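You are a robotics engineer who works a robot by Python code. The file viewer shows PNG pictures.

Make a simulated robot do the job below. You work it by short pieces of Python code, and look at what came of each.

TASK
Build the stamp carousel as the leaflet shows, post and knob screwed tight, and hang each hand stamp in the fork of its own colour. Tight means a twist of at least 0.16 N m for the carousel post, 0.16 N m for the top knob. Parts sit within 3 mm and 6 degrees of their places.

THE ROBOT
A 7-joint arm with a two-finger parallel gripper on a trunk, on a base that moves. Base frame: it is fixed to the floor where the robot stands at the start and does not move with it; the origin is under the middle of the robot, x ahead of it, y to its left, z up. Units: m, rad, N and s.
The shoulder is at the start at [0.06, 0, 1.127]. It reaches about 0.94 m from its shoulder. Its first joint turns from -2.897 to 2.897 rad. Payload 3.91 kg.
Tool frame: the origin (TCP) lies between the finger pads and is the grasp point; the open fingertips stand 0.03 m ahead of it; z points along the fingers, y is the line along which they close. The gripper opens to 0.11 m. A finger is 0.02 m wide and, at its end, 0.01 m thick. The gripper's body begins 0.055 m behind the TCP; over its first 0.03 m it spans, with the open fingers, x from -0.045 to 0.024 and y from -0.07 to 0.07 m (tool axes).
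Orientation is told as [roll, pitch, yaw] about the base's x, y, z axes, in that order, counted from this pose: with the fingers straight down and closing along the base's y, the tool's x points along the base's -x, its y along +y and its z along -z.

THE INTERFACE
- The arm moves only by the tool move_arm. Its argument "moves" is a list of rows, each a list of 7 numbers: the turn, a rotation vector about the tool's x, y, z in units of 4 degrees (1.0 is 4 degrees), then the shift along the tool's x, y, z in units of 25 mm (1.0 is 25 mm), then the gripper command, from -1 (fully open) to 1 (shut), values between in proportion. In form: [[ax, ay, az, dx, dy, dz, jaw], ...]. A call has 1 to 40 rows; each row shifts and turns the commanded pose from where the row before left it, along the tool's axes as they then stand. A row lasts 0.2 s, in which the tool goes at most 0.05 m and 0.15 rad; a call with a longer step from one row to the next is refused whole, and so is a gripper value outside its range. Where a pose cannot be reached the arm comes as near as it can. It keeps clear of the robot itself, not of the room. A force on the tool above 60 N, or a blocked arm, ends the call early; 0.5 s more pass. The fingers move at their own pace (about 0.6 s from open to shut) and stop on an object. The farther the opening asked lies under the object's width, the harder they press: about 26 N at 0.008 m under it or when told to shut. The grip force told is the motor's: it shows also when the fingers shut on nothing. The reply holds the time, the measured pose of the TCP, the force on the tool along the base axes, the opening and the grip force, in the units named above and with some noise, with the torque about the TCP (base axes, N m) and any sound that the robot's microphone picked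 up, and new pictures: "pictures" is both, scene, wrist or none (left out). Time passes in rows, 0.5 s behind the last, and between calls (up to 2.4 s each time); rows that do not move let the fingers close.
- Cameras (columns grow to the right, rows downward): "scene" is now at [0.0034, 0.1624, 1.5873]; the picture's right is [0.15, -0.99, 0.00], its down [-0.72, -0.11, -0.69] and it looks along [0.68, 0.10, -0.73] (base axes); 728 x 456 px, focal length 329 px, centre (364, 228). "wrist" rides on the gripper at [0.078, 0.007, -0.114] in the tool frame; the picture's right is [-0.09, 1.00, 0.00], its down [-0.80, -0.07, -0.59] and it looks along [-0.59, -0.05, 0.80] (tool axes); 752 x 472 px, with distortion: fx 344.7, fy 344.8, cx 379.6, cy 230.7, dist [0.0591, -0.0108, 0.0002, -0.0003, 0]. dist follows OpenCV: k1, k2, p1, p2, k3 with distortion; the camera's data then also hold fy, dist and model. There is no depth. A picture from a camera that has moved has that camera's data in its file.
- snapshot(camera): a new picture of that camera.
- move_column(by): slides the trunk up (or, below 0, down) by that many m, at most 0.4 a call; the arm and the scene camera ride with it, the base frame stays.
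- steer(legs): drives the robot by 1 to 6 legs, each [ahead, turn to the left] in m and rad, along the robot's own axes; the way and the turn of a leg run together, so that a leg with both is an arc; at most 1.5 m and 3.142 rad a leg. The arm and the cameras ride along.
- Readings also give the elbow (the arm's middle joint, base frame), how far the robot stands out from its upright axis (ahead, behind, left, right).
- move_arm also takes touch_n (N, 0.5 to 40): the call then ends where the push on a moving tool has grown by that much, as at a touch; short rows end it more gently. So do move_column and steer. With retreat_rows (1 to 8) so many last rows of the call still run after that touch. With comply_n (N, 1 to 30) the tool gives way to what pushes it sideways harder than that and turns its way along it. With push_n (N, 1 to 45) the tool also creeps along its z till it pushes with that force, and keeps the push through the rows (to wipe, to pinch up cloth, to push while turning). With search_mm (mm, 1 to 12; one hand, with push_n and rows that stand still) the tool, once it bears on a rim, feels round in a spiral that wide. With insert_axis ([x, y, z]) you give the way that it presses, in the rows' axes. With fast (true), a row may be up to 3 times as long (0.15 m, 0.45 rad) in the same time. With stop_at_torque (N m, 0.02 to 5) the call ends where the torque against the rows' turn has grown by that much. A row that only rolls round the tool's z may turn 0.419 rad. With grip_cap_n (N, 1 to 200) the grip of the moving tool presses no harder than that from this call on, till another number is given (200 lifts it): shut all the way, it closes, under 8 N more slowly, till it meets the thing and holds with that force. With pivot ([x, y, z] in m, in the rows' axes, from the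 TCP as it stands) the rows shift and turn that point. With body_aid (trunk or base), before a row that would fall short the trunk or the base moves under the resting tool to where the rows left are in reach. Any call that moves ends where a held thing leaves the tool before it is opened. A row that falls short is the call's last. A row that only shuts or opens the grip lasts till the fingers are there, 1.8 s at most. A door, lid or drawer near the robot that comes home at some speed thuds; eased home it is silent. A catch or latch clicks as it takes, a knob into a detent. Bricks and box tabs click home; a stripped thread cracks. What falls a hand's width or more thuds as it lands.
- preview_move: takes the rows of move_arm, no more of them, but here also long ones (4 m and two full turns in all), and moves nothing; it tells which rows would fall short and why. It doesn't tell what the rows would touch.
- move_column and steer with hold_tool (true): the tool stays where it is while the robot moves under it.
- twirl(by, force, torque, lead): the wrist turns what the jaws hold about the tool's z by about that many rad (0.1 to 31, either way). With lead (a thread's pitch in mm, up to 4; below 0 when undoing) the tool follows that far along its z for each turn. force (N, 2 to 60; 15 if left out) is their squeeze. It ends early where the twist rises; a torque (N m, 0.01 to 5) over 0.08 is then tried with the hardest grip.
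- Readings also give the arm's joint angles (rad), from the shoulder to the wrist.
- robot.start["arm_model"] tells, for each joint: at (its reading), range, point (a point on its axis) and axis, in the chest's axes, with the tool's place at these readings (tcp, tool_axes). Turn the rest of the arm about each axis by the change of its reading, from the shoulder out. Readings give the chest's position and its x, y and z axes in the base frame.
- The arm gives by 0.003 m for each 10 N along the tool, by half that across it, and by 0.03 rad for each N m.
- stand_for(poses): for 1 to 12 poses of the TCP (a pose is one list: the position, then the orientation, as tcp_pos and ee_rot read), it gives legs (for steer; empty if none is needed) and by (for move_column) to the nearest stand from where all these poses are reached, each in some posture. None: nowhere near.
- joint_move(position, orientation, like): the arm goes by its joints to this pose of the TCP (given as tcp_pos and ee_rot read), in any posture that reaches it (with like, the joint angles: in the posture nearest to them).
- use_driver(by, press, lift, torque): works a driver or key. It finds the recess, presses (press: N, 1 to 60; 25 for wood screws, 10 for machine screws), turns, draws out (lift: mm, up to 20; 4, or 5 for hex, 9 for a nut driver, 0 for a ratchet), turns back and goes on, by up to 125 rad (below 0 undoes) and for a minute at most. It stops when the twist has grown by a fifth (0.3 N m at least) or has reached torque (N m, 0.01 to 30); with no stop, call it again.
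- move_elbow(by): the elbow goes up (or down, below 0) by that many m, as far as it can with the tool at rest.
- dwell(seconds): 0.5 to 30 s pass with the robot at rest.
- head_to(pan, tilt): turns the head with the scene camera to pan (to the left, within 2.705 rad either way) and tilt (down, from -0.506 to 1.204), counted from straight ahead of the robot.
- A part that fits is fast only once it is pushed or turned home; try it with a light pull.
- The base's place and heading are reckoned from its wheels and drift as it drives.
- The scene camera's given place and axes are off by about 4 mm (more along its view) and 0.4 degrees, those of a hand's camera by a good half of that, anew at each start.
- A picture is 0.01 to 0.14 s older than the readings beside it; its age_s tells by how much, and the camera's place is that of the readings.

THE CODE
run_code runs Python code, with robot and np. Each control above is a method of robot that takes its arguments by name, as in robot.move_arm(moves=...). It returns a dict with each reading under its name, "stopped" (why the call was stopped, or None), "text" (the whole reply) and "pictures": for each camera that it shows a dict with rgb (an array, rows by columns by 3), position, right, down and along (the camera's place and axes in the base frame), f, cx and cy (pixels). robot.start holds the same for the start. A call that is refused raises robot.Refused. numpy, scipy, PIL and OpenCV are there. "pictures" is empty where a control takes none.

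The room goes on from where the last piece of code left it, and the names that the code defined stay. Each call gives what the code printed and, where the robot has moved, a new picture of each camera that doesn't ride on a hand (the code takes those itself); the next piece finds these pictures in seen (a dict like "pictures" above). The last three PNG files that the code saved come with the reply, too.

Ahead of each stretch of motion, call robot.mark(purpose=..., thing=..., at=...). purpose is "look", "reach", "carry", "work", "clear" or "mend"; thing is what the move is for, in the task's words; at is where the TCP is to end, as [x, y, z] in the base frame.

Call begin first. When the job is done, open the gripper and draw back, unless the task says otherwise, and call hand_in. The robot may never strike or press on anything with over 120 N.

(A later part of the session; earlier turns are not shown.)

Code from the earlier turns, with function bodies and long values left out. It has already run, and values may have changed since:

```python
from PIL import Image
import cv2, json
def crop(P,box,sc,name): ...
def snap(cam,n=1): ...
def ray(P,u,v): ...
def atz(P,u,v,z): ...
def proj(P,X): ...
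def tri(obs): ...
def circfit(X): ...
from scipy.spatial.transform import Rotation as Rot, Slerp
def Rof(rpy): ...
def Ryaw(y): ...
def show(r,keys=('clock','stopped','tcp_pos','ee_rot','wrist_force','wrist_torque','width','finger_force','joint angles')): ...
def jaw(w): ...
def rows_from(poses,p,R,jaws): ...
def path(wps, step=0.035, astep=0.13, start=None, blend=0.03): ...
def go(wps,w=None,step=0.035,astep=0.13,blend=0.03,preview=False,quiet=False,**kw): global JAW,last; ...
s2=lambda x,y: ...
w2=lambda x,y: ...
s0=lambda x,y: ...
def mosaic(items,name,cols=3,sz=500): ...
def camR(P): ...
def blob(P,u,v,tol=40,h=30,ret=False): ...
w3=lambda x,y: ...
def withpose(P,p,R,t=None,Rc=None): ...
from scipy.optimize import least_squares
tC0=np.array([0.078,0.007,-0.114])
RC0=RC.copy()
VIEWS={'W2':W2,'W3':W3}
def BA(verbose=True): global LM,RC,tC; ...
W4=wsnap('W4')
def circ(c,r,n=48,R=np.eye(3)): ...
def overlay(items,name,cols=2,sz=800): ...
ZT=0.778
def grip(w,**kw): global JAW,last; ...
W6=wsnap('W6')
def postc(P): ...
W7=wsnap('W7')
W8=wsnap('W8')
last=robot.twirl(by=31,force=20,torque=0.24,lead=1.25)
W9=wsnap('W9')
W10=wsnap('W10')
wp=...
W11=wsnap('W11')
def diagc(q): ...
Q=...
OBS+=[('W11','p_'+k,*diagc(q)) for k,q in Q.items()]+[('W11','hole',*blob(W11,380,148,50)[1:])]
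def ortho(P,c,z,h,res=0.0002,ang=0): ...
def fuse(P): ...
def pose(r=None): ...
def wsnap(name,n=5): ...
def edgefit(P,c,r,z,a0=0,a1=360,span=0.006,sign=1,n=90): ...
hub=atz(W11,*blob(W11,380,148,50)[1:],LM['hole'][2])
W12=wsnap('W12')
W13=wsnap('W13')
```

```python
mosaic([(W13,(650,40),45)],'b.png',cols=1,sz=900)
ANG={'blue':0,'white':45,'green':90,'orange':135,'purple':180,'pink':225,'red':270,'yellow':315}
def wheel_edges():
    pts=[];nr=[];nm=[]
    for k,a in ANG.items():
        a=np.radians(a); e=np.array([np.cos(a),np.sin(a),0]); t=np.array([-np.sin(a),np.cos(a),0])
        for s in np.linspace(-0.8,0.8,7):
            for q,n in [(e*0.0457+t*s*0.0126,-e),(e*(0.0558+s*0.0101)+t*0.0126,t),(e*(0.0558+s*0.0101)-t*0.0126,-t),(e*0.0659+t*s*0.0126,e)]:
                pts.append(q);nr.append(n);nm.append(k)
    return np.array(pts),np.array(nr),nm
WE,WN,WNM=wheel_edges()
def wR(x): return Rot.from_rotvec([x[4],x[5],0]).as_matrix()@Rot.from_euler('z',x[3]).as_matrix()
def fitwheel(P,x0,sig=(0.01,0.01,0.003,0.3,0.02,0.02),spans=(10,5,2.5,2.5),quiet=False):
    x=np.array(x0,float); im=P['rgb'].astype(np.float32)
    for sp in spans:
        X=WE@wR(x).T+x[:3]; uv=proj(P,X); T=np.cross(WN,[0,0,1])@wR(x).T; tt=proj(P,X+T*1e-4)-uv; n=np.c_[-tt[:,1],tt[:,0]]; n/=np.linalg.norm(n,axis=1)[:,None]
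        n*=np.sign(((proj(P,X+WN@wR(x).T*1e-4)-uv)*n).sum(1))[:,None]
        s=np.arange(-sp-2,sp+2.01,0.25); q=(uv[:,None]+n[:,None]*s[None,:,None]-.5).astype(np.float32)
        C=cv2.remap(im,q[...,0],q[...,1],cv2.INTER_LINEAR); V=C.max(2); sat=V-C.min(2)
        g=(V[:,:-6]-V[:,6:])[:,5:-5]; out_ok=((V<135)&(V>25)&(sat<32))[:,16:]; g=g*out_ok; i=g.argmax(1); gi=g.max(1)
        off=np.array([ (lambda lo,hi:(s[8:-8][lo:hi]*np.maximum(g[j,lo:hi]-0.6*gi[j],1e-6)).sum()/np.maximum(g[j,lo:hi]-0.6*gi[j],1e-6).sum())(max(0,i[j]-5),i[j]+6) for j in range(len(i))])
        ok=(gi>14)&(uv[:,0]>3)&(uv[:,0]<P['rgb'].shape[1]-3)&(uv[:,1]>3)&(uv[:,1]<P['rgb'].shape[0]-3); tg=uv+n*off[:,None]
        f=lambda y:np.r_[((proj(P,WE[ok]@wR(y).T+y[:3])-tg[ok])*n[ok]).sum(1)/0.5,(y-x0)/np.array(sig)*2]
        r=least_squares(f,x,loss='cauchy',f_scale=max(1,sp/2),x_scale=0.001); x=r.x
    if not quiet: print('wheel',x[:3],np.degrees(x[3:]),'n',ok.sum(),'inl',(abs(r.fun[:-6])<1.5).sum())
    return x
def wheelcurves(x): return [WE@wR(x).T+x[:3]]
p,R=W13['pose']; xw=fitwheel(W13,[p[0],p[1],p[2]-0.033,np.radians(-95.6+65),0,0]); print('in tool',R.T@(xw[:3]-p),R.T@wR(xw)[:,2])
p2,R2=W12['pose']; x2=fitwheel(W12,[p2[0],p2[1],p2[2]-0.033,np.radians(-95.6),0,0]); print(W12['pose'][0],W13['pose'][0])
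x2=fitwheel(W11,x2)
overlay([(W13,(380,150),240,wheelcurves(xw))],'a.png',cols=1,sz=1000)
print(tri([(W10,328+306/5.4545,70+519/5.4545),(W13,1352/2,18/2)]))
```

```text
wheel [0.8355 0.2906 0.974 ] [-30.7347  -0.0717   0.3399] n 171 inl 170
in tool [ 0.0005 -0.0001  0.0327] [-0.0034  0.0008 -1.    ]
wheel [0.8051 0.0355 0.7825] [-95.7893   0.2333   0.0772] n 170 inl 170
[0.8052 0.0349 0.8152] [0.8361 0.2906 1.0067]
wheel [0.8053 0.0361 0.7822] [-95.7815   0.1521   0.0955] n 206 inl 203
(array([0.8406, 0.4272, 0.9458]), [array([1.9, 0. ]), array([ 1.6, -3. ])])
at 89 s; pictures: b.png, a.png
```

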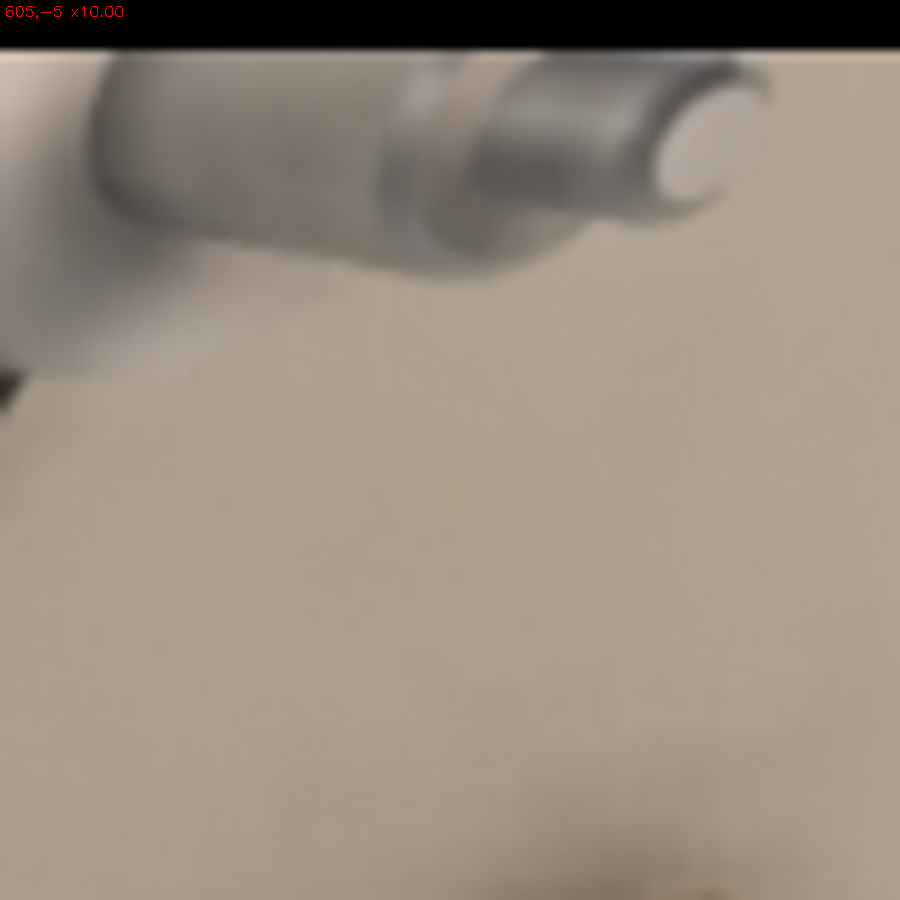

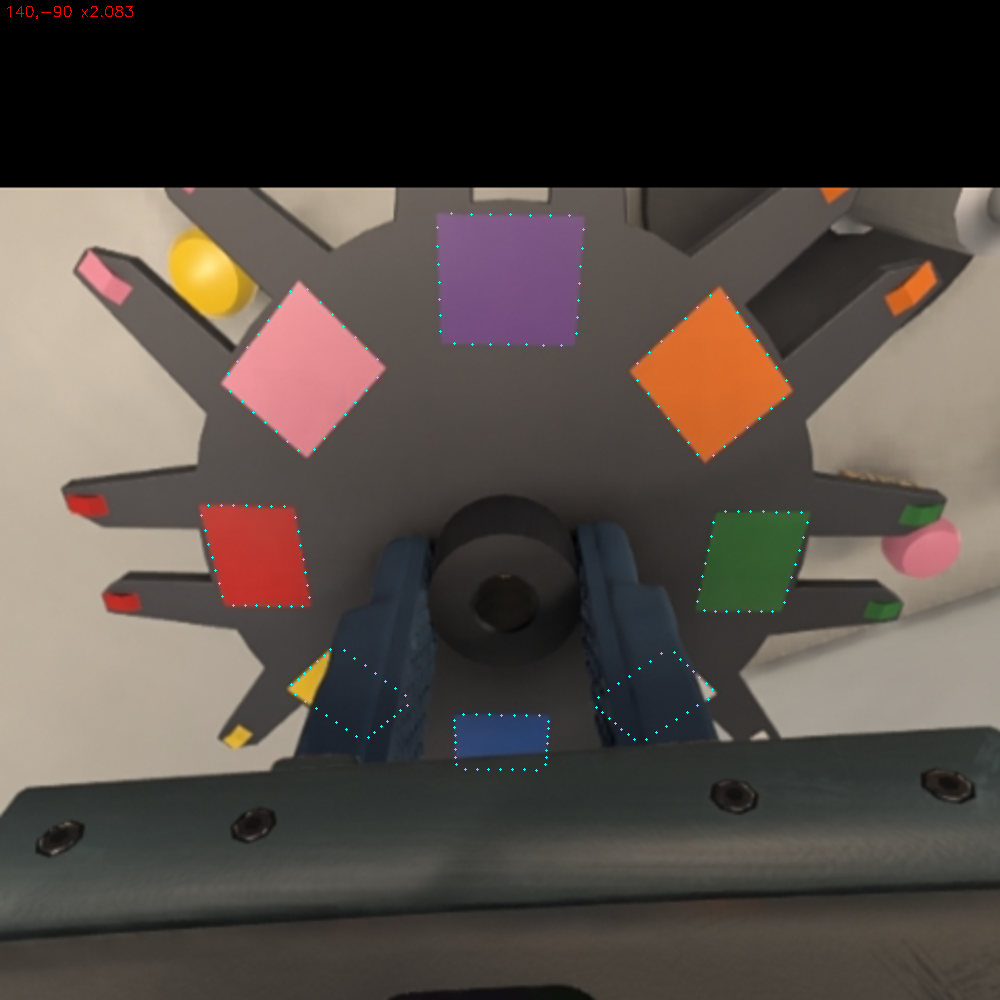

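```python
t=atz(W13,605+71.4,-5+14.2,0.9455); print(t)
c=0.65*t[:2]+0.35*np.array([0.8394,0.4273])+[0.0005,0.0001]; print(c)
go([([c[0],c[1]-0.02,1.003],Ryaw(-0.03)),([c[0],c[1],0.990],Ryaw(0.0))],step=0.035,blend=0.015)
W14=wsnap('W14'); print(W14['pose'][0])
go([([c[0],c[1],0.940],Ryaw(0))],step=0.004,touch_n=4)
W15=wsnap('W15'); print(W15['pose'][0]); crop(W15,(0,0,752,472),2,'w.png')
```

```text
[0.8417 0.4269 0.9455]
[0.8414 0.4272]
{'clock': 91.0, 'stopped': None, 'tcp_pos': [0.8404, 0.4265, 0.9925], 'ee_rot': [0.001, 0.001, -0.007], 'wrist_force': [-0.2, -0.6, -1.5], 'wrist_torque': [0.01, 0.0, 0.0], 'width': 0.0312, 'finger_force': 25.9, 'joint angles': [-0.332, 0.658, -0.016, 1.651, 0.014, 0.833, 0.333]}
["joints allow a turn about the tool's z of: [3.491, -4.014]"]
[0.8411 0.4258 0.9923]
{'clock': 94.4, 'stopped': "stopped in row 15: the force on the tool changed by as much as was asked; the commanded pose now lies on the row's line, as far along as the tool got", 'tcp_pos': [0.8415, 0.4288, 0.9467], 'ee_rot': [0.0, -0.002, 0.002], 'wrist_force': [2.5, 0.3, -0.7], 'wrist_torque': [0.0, 0.0, 0.05], 'width': 0.0312, 'finger_force': 25.9, 'joint angles': [-0.332, 0.733, -0.012, 1.663, 0.012, 0.742, 0.328]}
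["joints allow a turn about the tool's z of: [3.491, -4.014]", "stopped in row 15: the force on the tool changed by as much as was asked; the commanded pose now lies on the row's line, as far along as the tool got"]
[0.8422 0.4282 0.9457]
at 94 s; pictures: scene, w.png
```

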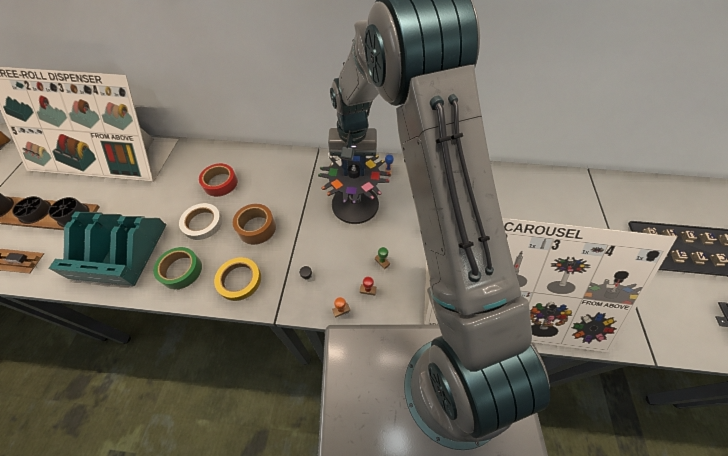

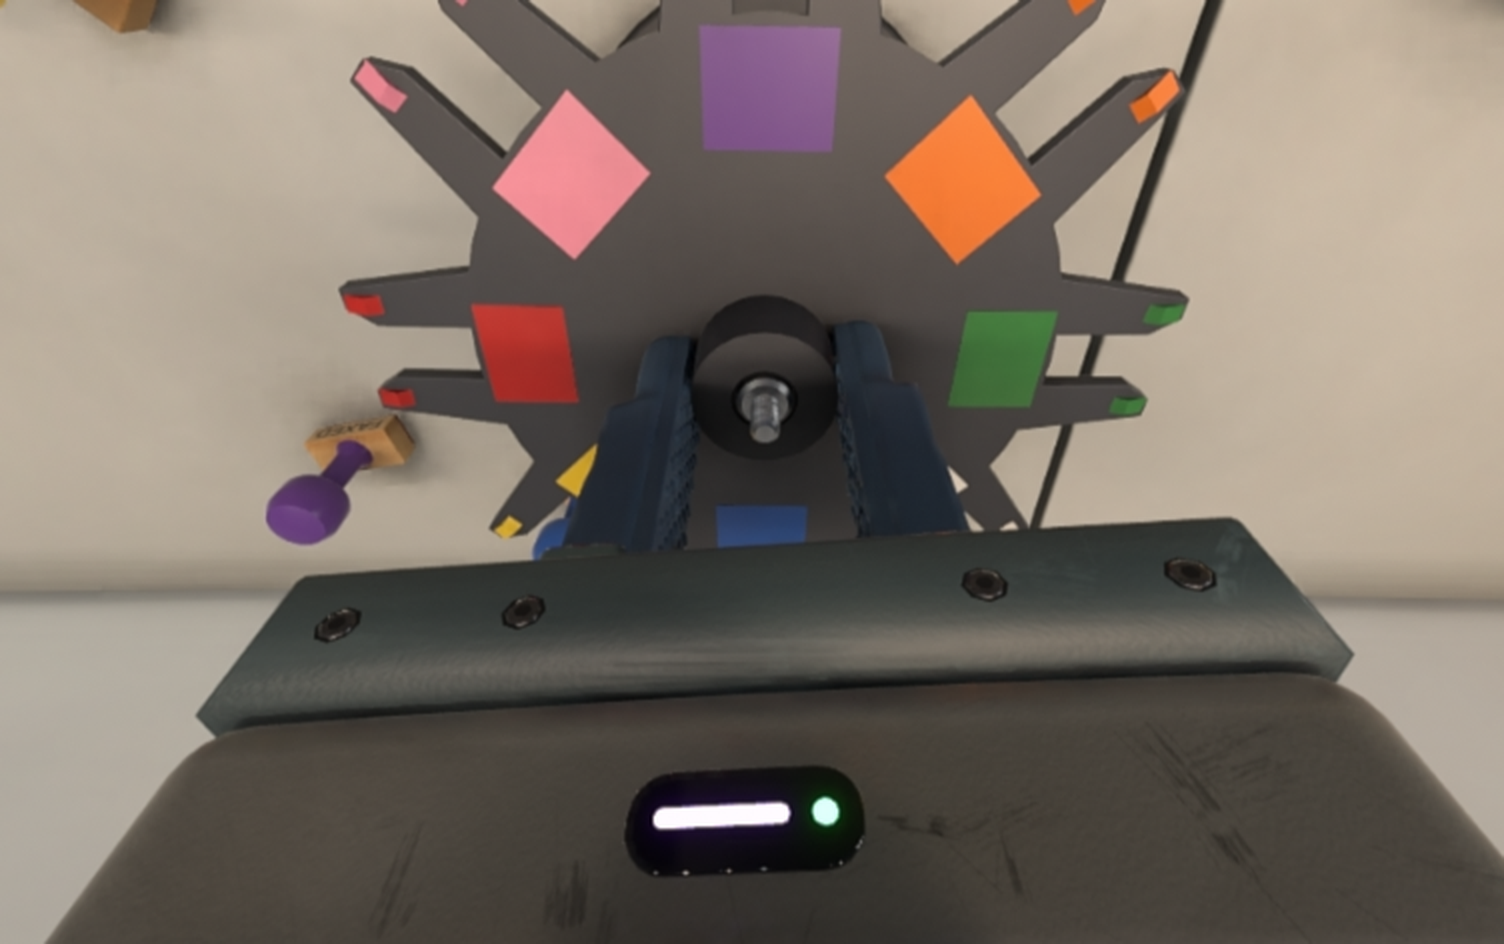

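```python
kt=tri([(W10,63+243/8.571,92+322/8.571),s2(95,790)]); print(kt, atz(W10,63+243/8.571,92+322/8.571,0.804))
robot.mark(purpose='clear',thing='carousel wheel with the forks',at=[0.841,0.428,1.0])
grip(0.055)
p,R=pose(); go([([0.8415,0.428,1.0],None)],step=0.04)
W16=wsnap('W16'); XW=fitwheel(W16,[0.841,0.428,0.913,np.radians(-5.7),0,0])
robot.mark(purpose='reach',thing='top knob',at=[0.614,0.548,0.816])
k=atz(W10,63+243/8.571,92+322/8.571,0.804)
go([([0.70,0.51,0.985],Ryaw(0)),([k[0]+0.005,k[1],0.91],Ryaw(0)),([k[0],k[1],0.86],Ryaw(0))],step=0.045,blend=0.04)
W17=wsnap('W17'); crop(W17,(0,0,752,472),2,'w.png')
kc=lambda k:[circ([k[0],k[1],z],r) for z,r in [(ZT,0.010),(0.791,0.016),(0.804,0.016)]]
overlay([(W17,[k[0],k[1],0.79],50,kc(k)),(W10,[k[0],k[1],0.79],35,kc(k)),(W16,XW[:3],130,wheelcurves(XW)),(W16,[XW[0],XW[1],0.94],40,[circ([XW[0],XW[1],0.9455],0.003)])],'a.png')
```

```text
(array([0.6122, 0.5482, 0.808 ]), [array([-1.5, -1. ]), array([0.5, 0. ])]) [0.6089 0.5478 0.804 ]
{'clock': 95.4, 'stopped': None, 'tcp_pos': [0.8408, 0.4285, 0.9455], 'ee_rot': [0.0, -0.002, 0.002], 'wrist_force': [0.9, 0.0, 1.0], 'wrist_torque': [-0.01, -0.02, -0.02], 'width': 0.0555, 'finger_force': 0.0, 'joint angles': [-0.333, 0.733, -0.012, 1.665, 0.012, 0.742, 0.328]}
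{'clock': 96.4, 'stopped': None, 'tcp_pos': [0.8405, 0.4273, 1.0009], 'ee_rot': [0.0, -0.002, 0.002], 'wrist_force': [0.0, 0.2, -1.4], 'wrist_torque': [-0.03, -0.04, -0.03], 'width': 0.0555, 'finger_force': 0.0, 'joint angles': [-0.333, 0.644, -0.014, 1.644, 0.01, 0.852, 0.33]}
["joints allow a turn about the tool's z of: [3.491, -4.014]"]
wheel [0.841  0.4273 0.9133] [-5.6324  0.0461  0.244 ] n 199 inl 197
{'clock': 98.6, 'stopped': None, 'tcp_pos': [0.6085, 0.5493, 0.8591], 'ee_rot': [0.0, -0.002, 0.0], 'wrist_force': [0.0, -0.5, -0.3], 'wrist_torque': [0.02, -0.01, 0.03], 'width': 0.0555, 'finger_force': 0.0, 'joint angles': [-0.808, 0.716, -0.007, 2.133, 0.01, 0.291, 0.808]}
["joints allow a turn about the tool's z of: [3.316, -4.887]"]
at 99 s; pictures: scene, w.png, a.png
```

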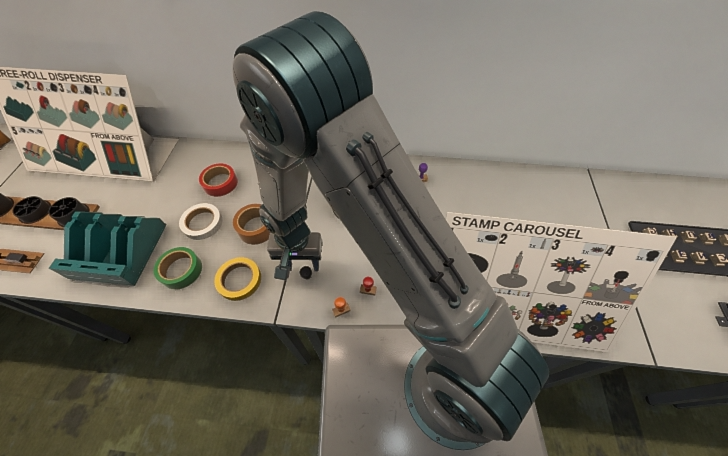

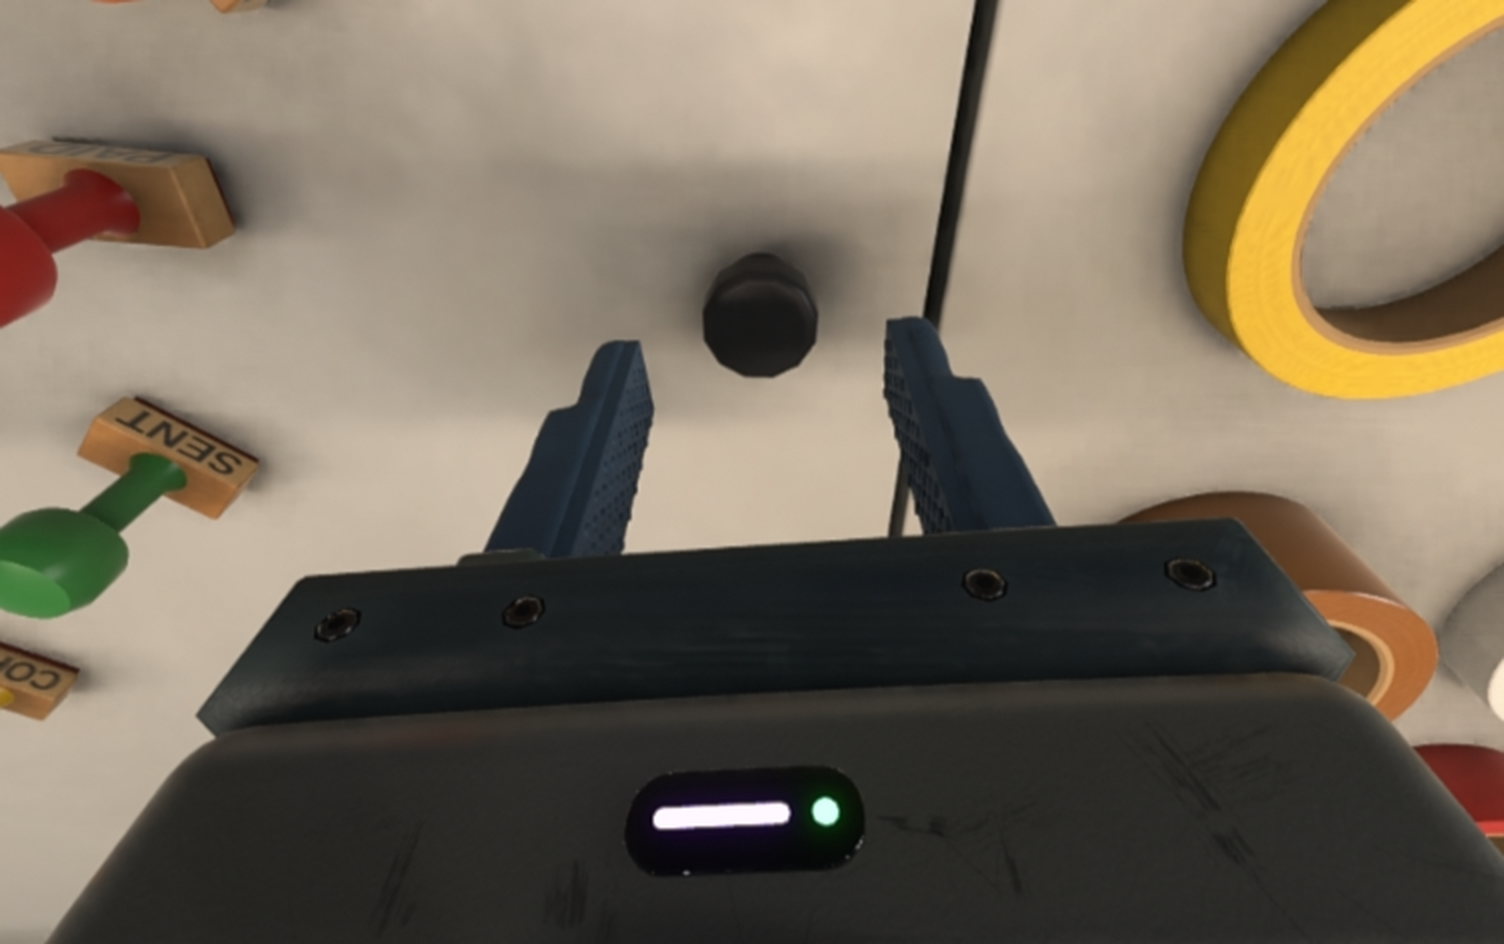

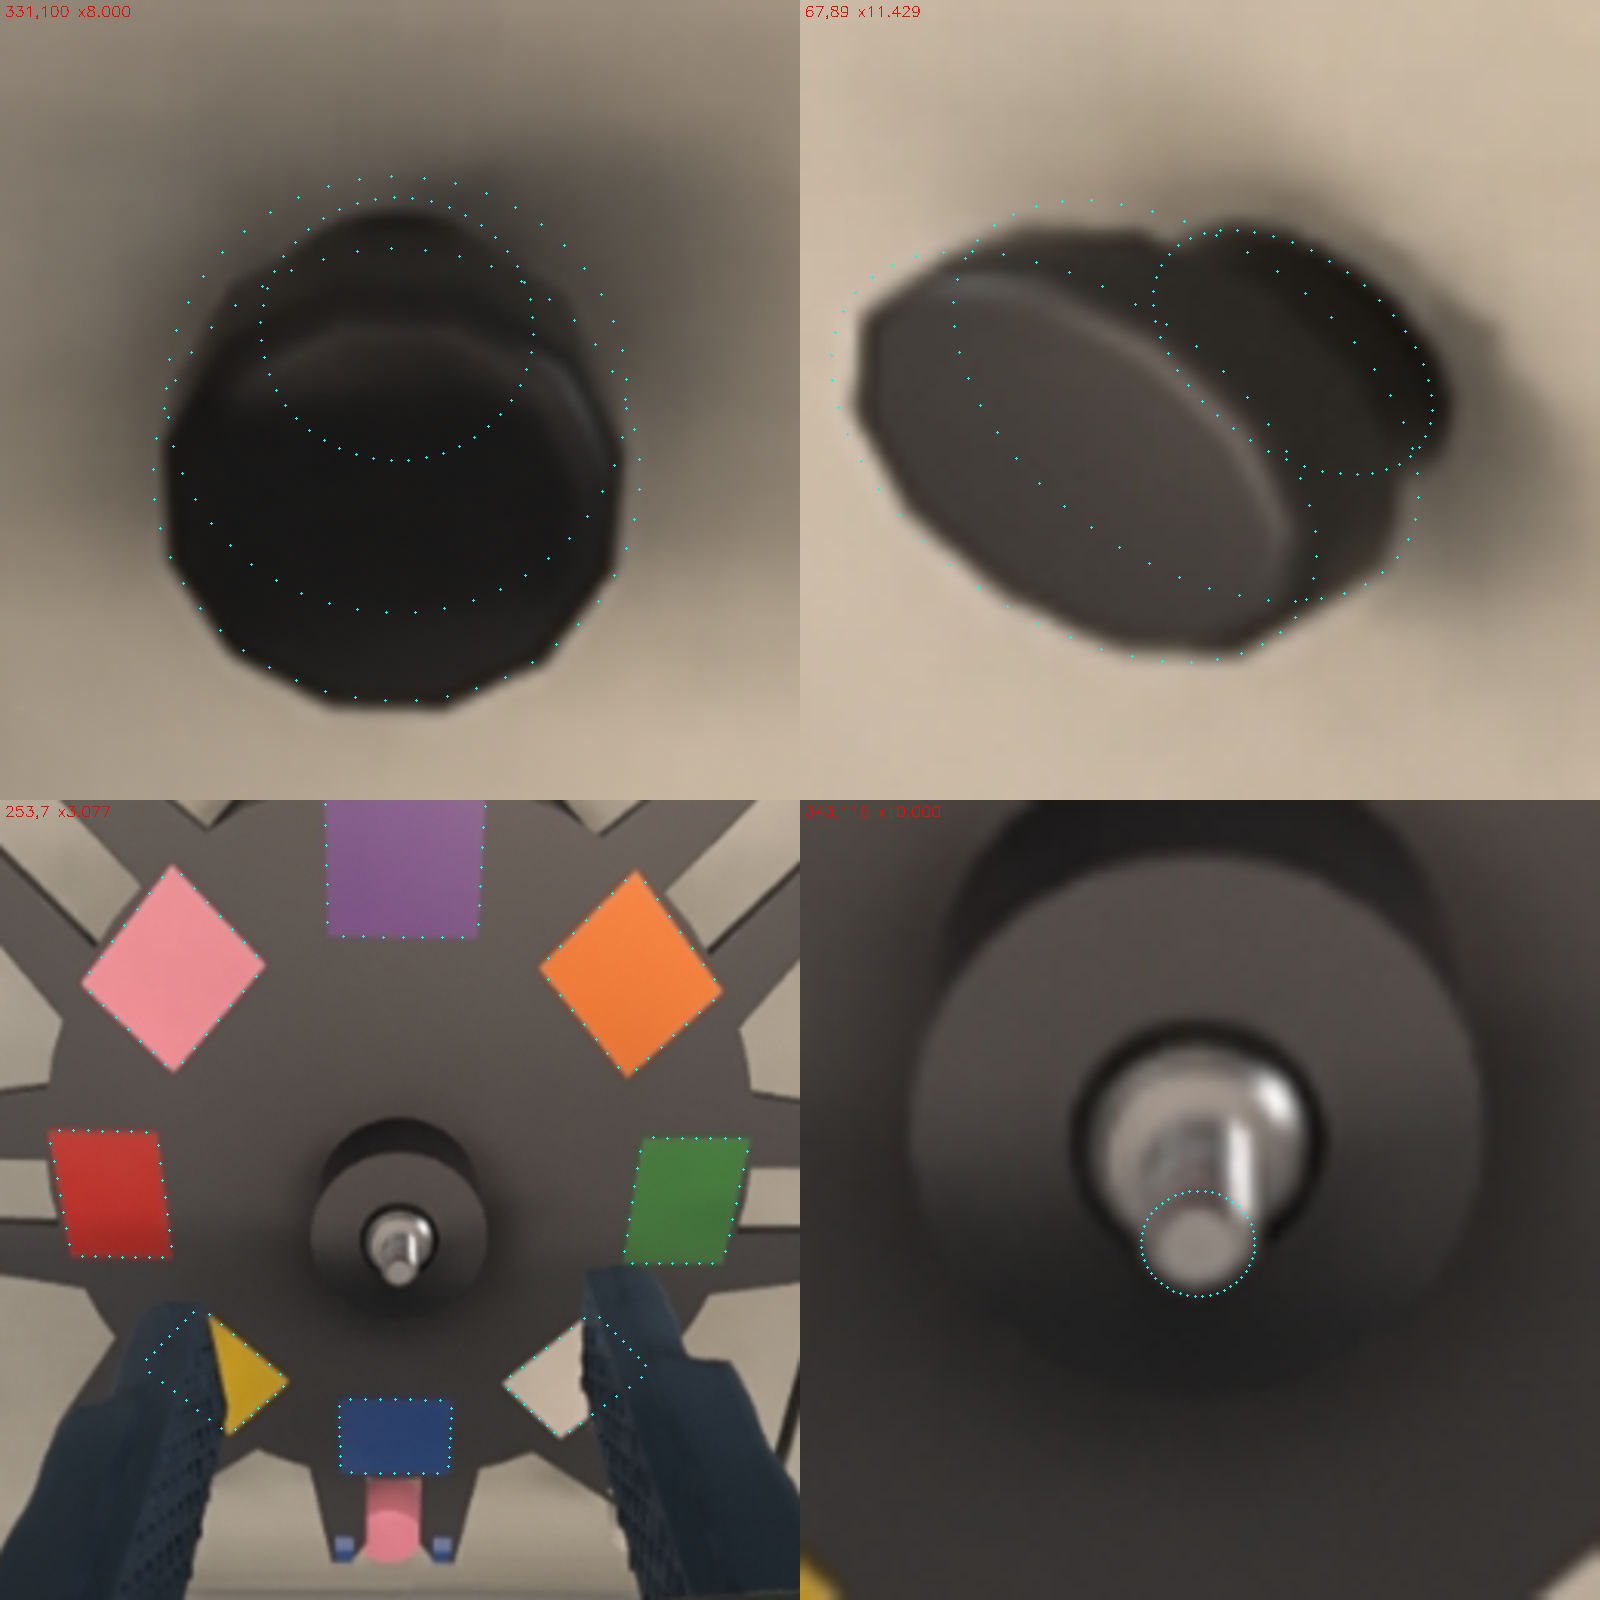

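```python
kt=tri([(W10,67+278/11.429,89+462/11.429),(W17,331+394/8,100+518/8)]); print(kt)
k=atz(W17,331+394/8,100+518/8,0.805); print(k)
kc=lambda k,dz=0:[circ([k[0],k[1],z+dz],r) for z,r in [(ZT,0.011),(0.791,0.015),(0.8035,0.015),(0.805,0.0135)]]
Wb=dict(W17); Wb['rgb']=(255*(W17['rgb']/255.)**0.5).astype(np.uint8)
overlay([(Wb,[k[0],k[1],0.79],45,kc(k)),(W10,[k[0],k[1],0.79],35,kc(k)),(W9,[k[0],k[1],0.79],45,kc(k)),(W4,[k[0],k[1],0.79],45,kc(k))],'a.png')
```

```text
(array([0.6104, 0.5475, 0.8055]), [array([0.1, 0.1]), array([0.1, 0. ])])
[0.6106 0.5475 0.805 ]
at 99 s; pictures: a.png
```

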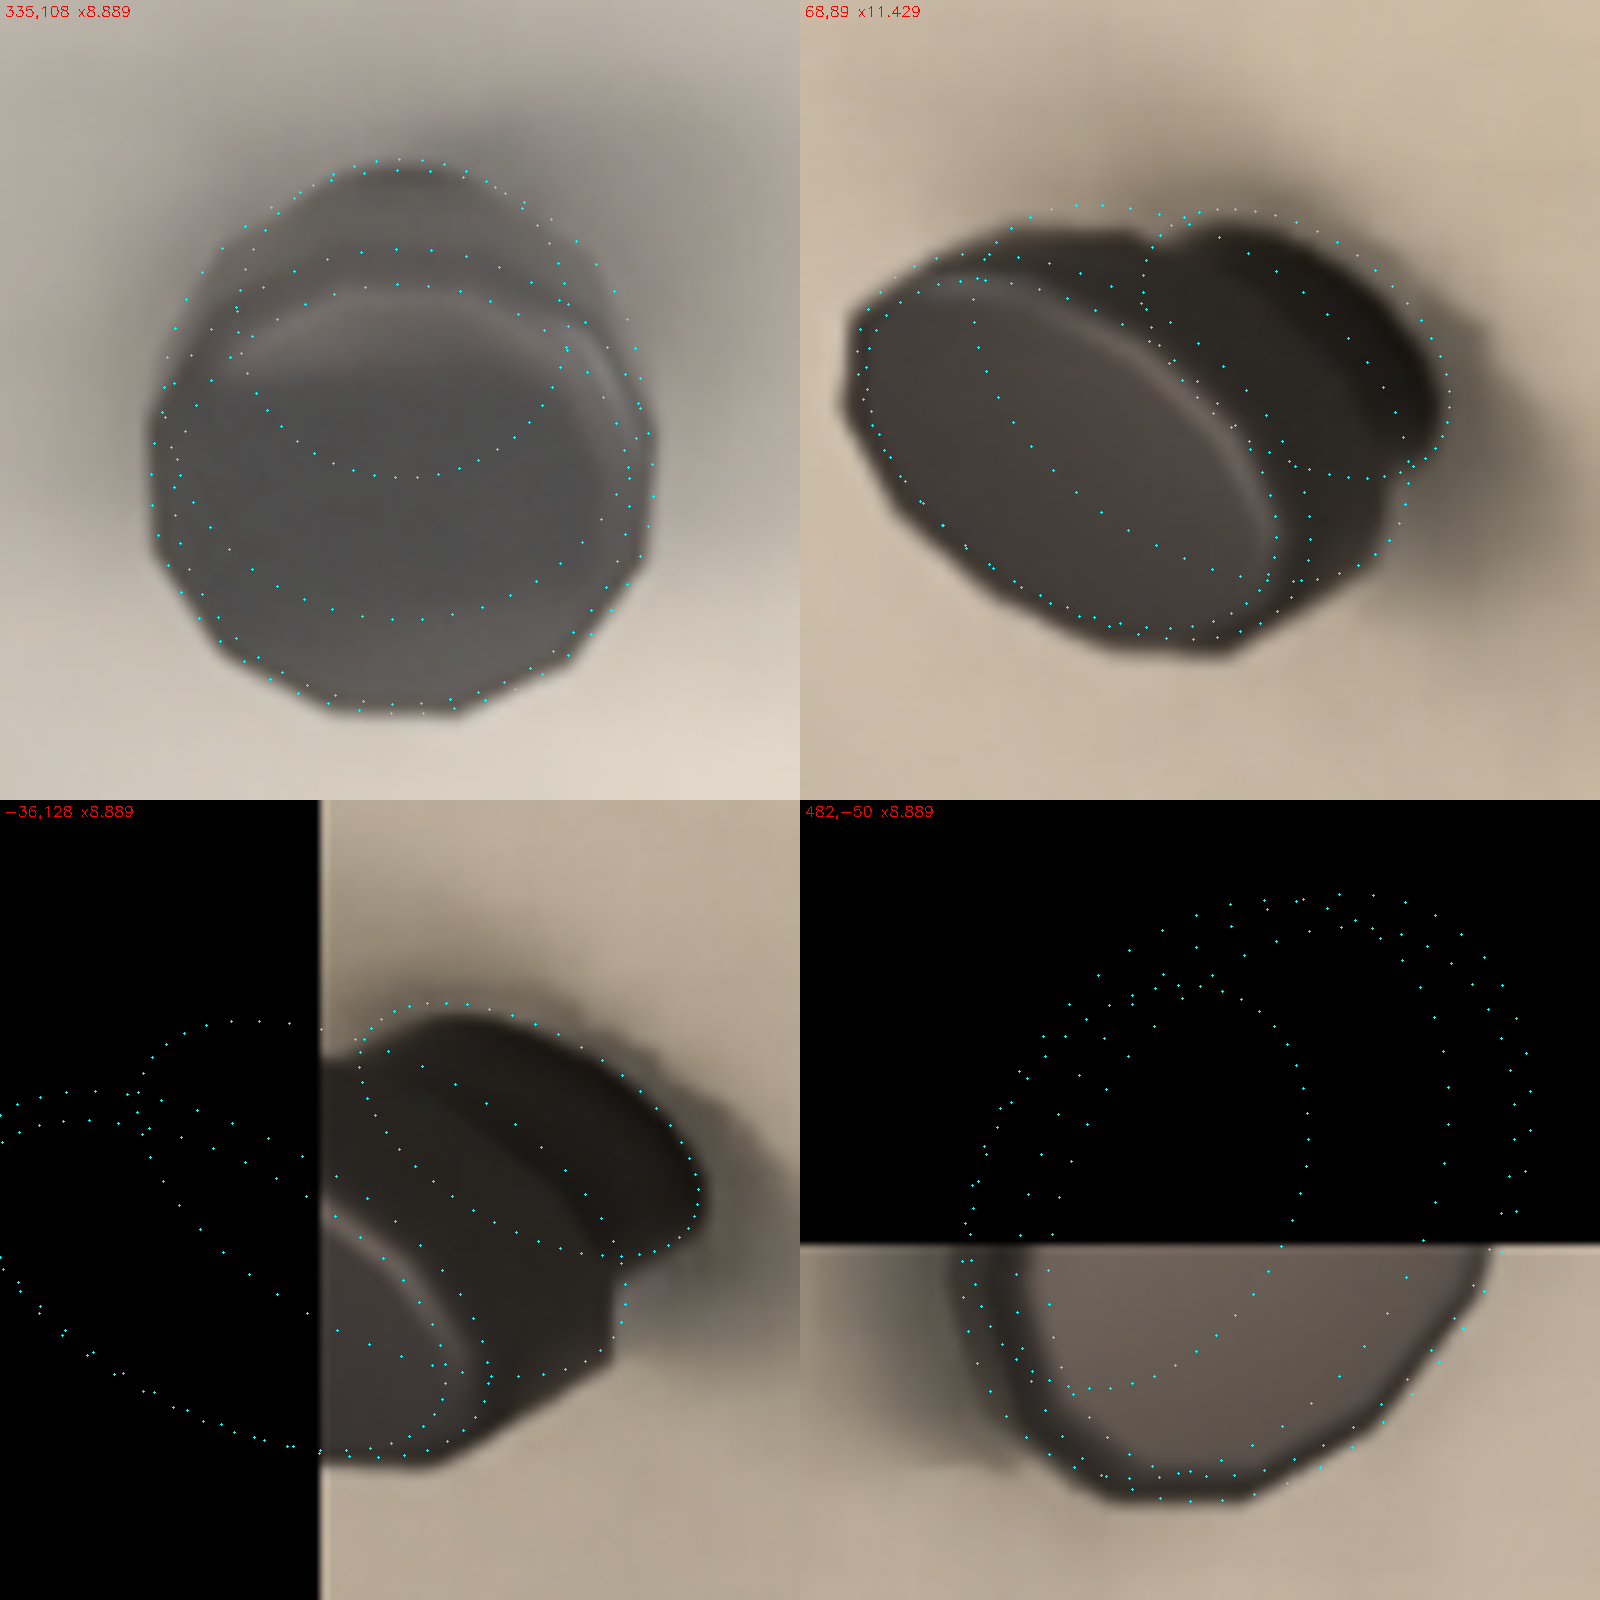

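```python
go([([k[0],k[1],0.8165],Ryaw(np.radians(-4)))],w=0.044,step=0.025)
grip(0); W18=wsnap('W18'); print(W18['pose'][0])
robot.mark(purpose='carry',thing='top knob',at=[0.841,0.4273,0.976])
go([([0.625,0.54,0.93],Ryaw(0)),([0.71,0.495,1.015],Ryaw(0)),([0.83,0.433,1.018],Ryaw(0)),([0.841,0.4273,1.002],Ryaw(0))],step=0.04,blend=0.03)
W19=wsnap('W19'); XW=fitwheel(W19,XW); print(W19['pose'][0])
def knobc(P,d=(0,0,0)):
    p,R=P['pose']; return [circ(p+R@d+R[:,2]*(0.8165-z),r) for z,r in [(ZT,0.011),(0.792,0.015),(0.8035,0.015),(0.805,0.0135)]]
def gam(P,g=0.5): Q=dict(P); Q['rgb']=(255*(P['rgb']/255.)**g).astype(np.uint8); return Q
overlay([(gam(W18),(382,190),55,knobc(W18)),(gam(W19),(382,190),55,knobc(W19))],'a.png')
```

```text
{'clock': 99.6, 'stopped': None, 'tcp_pos': [0.612, 0.5482, 0.818], 'ee_rot': [0.006, 0.0, -0.064], 'wrist_force': [0.2, 0.7, 0.1], 'wrist_torque': [0.0, -0.02, -0.02], 'width': 0.0443, 'finger_force': 0.1, 'joint angles': [-0.796, 0.824, -0.005, 2.107, 0.042, 0.208, 0.833]}
["joints allow a turn about the tool's z of: [3.142, -5.061]"]
{'clock': 100.1, 'stopped': None, 'tcp_pos': [0.612, 0.5485, 0.8178], 'ee_rot': [0.006, 0.002, -0.064], 'wrist_force': [0.3, 0.3, 0.2], 'wrist_torque': [0.0, 0.0, 0.0], 'width': 0.0303, 'finger_force': 26.2, 'joint angles': [-0.796, 0.824, -0.005, 2.107, 0.042, 0.208, 0.833]}
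[0.6122 0.5475 0.8178]
{'clock': 102.8, 'stopped': None, 'tcp_pos': [0.8411, 0.4269, 1.0015], 'ee_rot': [-0.007, 0.003, -0.002], 'wrist_force': [-0.6, -0.8, -0.4], 'wrist_torque': [0.0, 0.01, 0.01], 'width': 0.0303, 'finger_force': 26.4, 'joint angles': [-0.344, 0.646, -0.031, 1.639, 0.021, 0.862, 0.323]}
["joints allow a turn about the tool's z of: [3.491, -4.014]"]
wheel [0.8415 0.428  0.9129] [-5.6654 -0.0133  0.0218] n 163 inl 160
[0.8414 0.4265 1.0009]
at 103 s; pictures: scene, a.png
```

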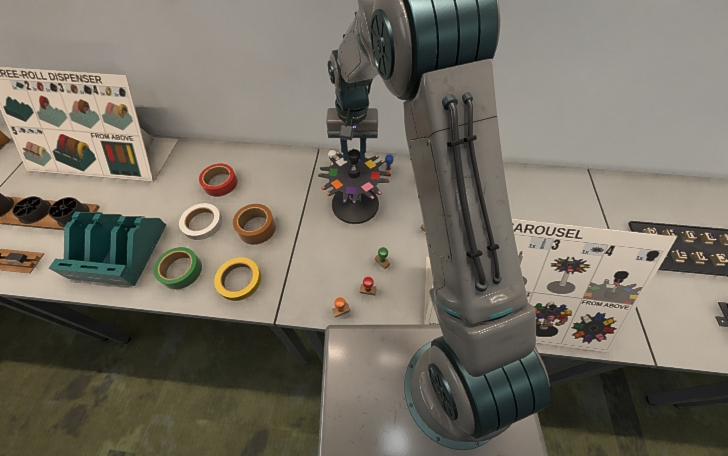

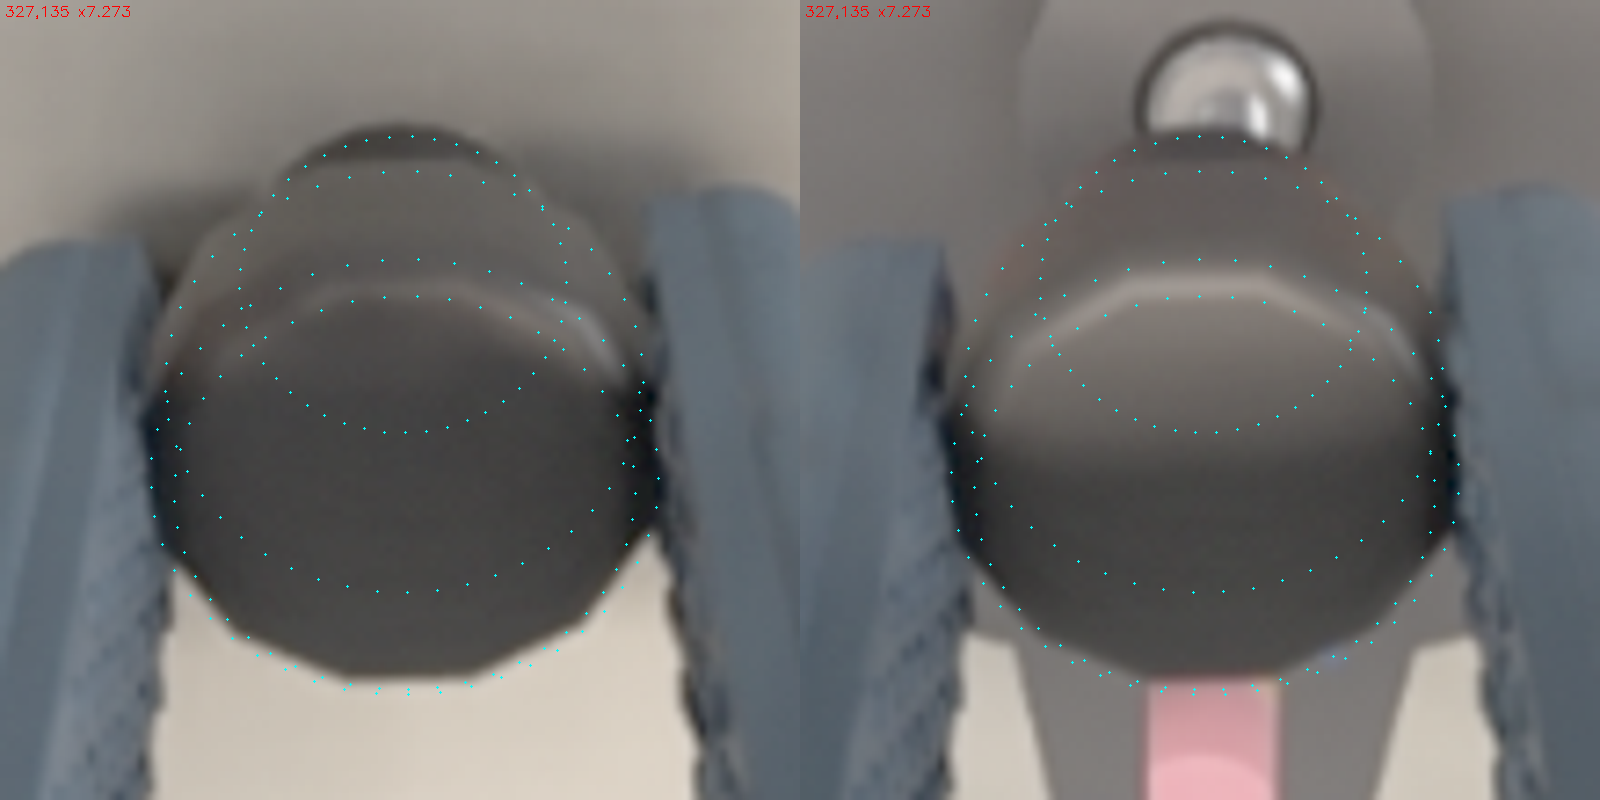

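```python
CX,CY=0.8419,0.4281
go([([CX,CY,0.992],Ryaw(0)),([CX,CY,0.968],Ryaw(0))],step=0.003,blend=0.001,touch_n=4)
W20=wsnap('W20'); XW=fitwheel(W20,XW); print(W20['pose'][0])
overlay([(gam(W19),(382,180),65,knobc(W19)),(gam(W20),(382,180),65,knobc(W20))],'a.png')
```

```text
{'clock': 105.5, 'stopped': "stopped in row 11: the force on the tool changed by as much as was asked; the commanded pose now lies on the row's line, as far along as the tool got", 'tcp_pos': [0.8415, 0.4285, 0.9778], 'ee_rot': [0.003, -0.007, -0.001], 'wrist_force': [2.6, -0.9, 0.6], 'wrist_torque': [-0.01, -0.08, -0.02], 'width': 0.0303, 'finger_force': 25.1, 'joint angles': [-0.342, 0.679, -0.028, 1.658, 0.024, 0.796, 0.321]}
["joints allow a turn about the tool's z of: [3.491, -4.014]", "stopped in row 11: the force on the tool changed by as much as was asked; the commanded pose now lies on the row's line, as far along as the tool got"]
wheel [0.8415 0.4279 0.9133] [-5.6719 -0.0014  0.2779] n 174 inl 172
[0.8419 0.4279 0.978 ]
at 105 s; pictures: scene, a.png
```

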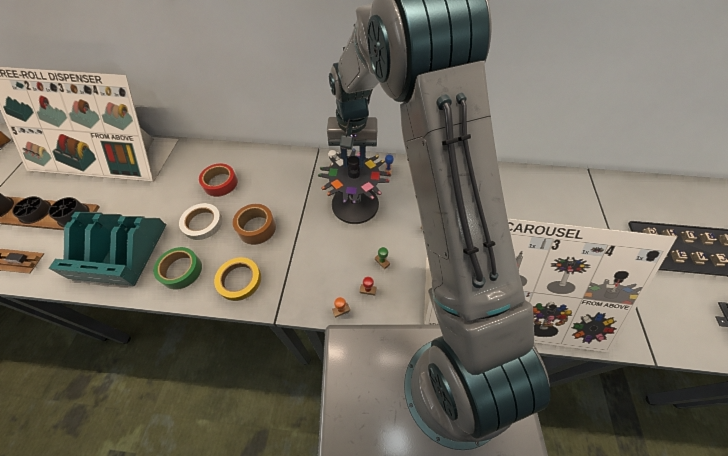

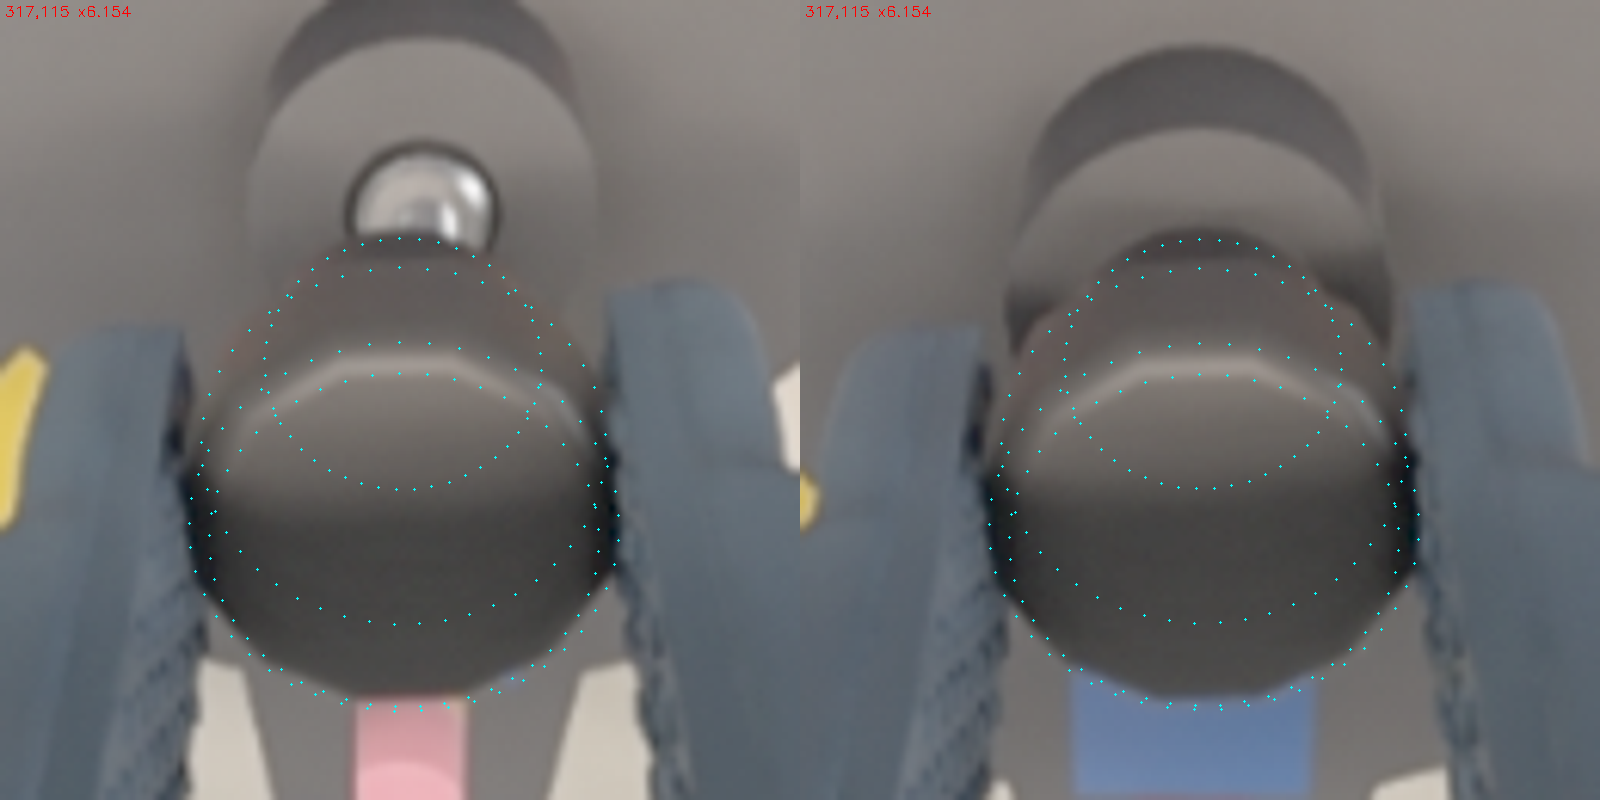

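```python
robot.mark(purpose='work',thing='top knob',at=[CX,CY,0.973])
last=robot.twirl(by=31,force=20,torque=0.23,lead=1.0); print(last['text']); JAW=jaw(last['width'])
W21=wsnap('W21'); crop(W21,(0,0,752,472),2,'w.png'); print(W21['pose'][0])
overlay([(gam(W20),(382,180),65,knobc(W20)),(gam(W21),(382,180),65,knobc(W21))],'a.png')
```

```text
clock: 160.3
tcp_pos: [0.8403, 0.4289, 0.9748]
ee_rot: [0.014, 0.002, -2.034]
wrist_force: [0.6, -0.4, 0.1]
mean force: [-0.03, 0.34, 0.08]
wrist_torque: [-0.01, -0.01, 0.0]
width: 0.0467
finger_force: 0.1
joint angles: [-0.686, 0.744, -0.513, 1.667, 0.45, 0.841, 2.035]
elbow: [0.5504, 0.4117, 1.3849]
trunk travel left (down, up): [-0.572, 0.038]
robot x, y, heading: [0.2621, 0.2449, 0.018]
stands out: [0.642, 0.256, 0.267, 0.258]
chest position: [0.2649, 0.2443, 1.1262]
chest axes: [[0.9999, 0.0158, -0.0001], [-0.0158, 0.9999, -0.0002], [0.0001, 0.0002, 1.0]]
head pan, tilt: [0.002, 1.0]
fingers rolled: 24.487
strokes: 10
stopped: the twist at the wrist rose to the torque asked for
[0.8403 0.4279 0.9748]
at 160 s; pictures: scene, w.png, a.png
```

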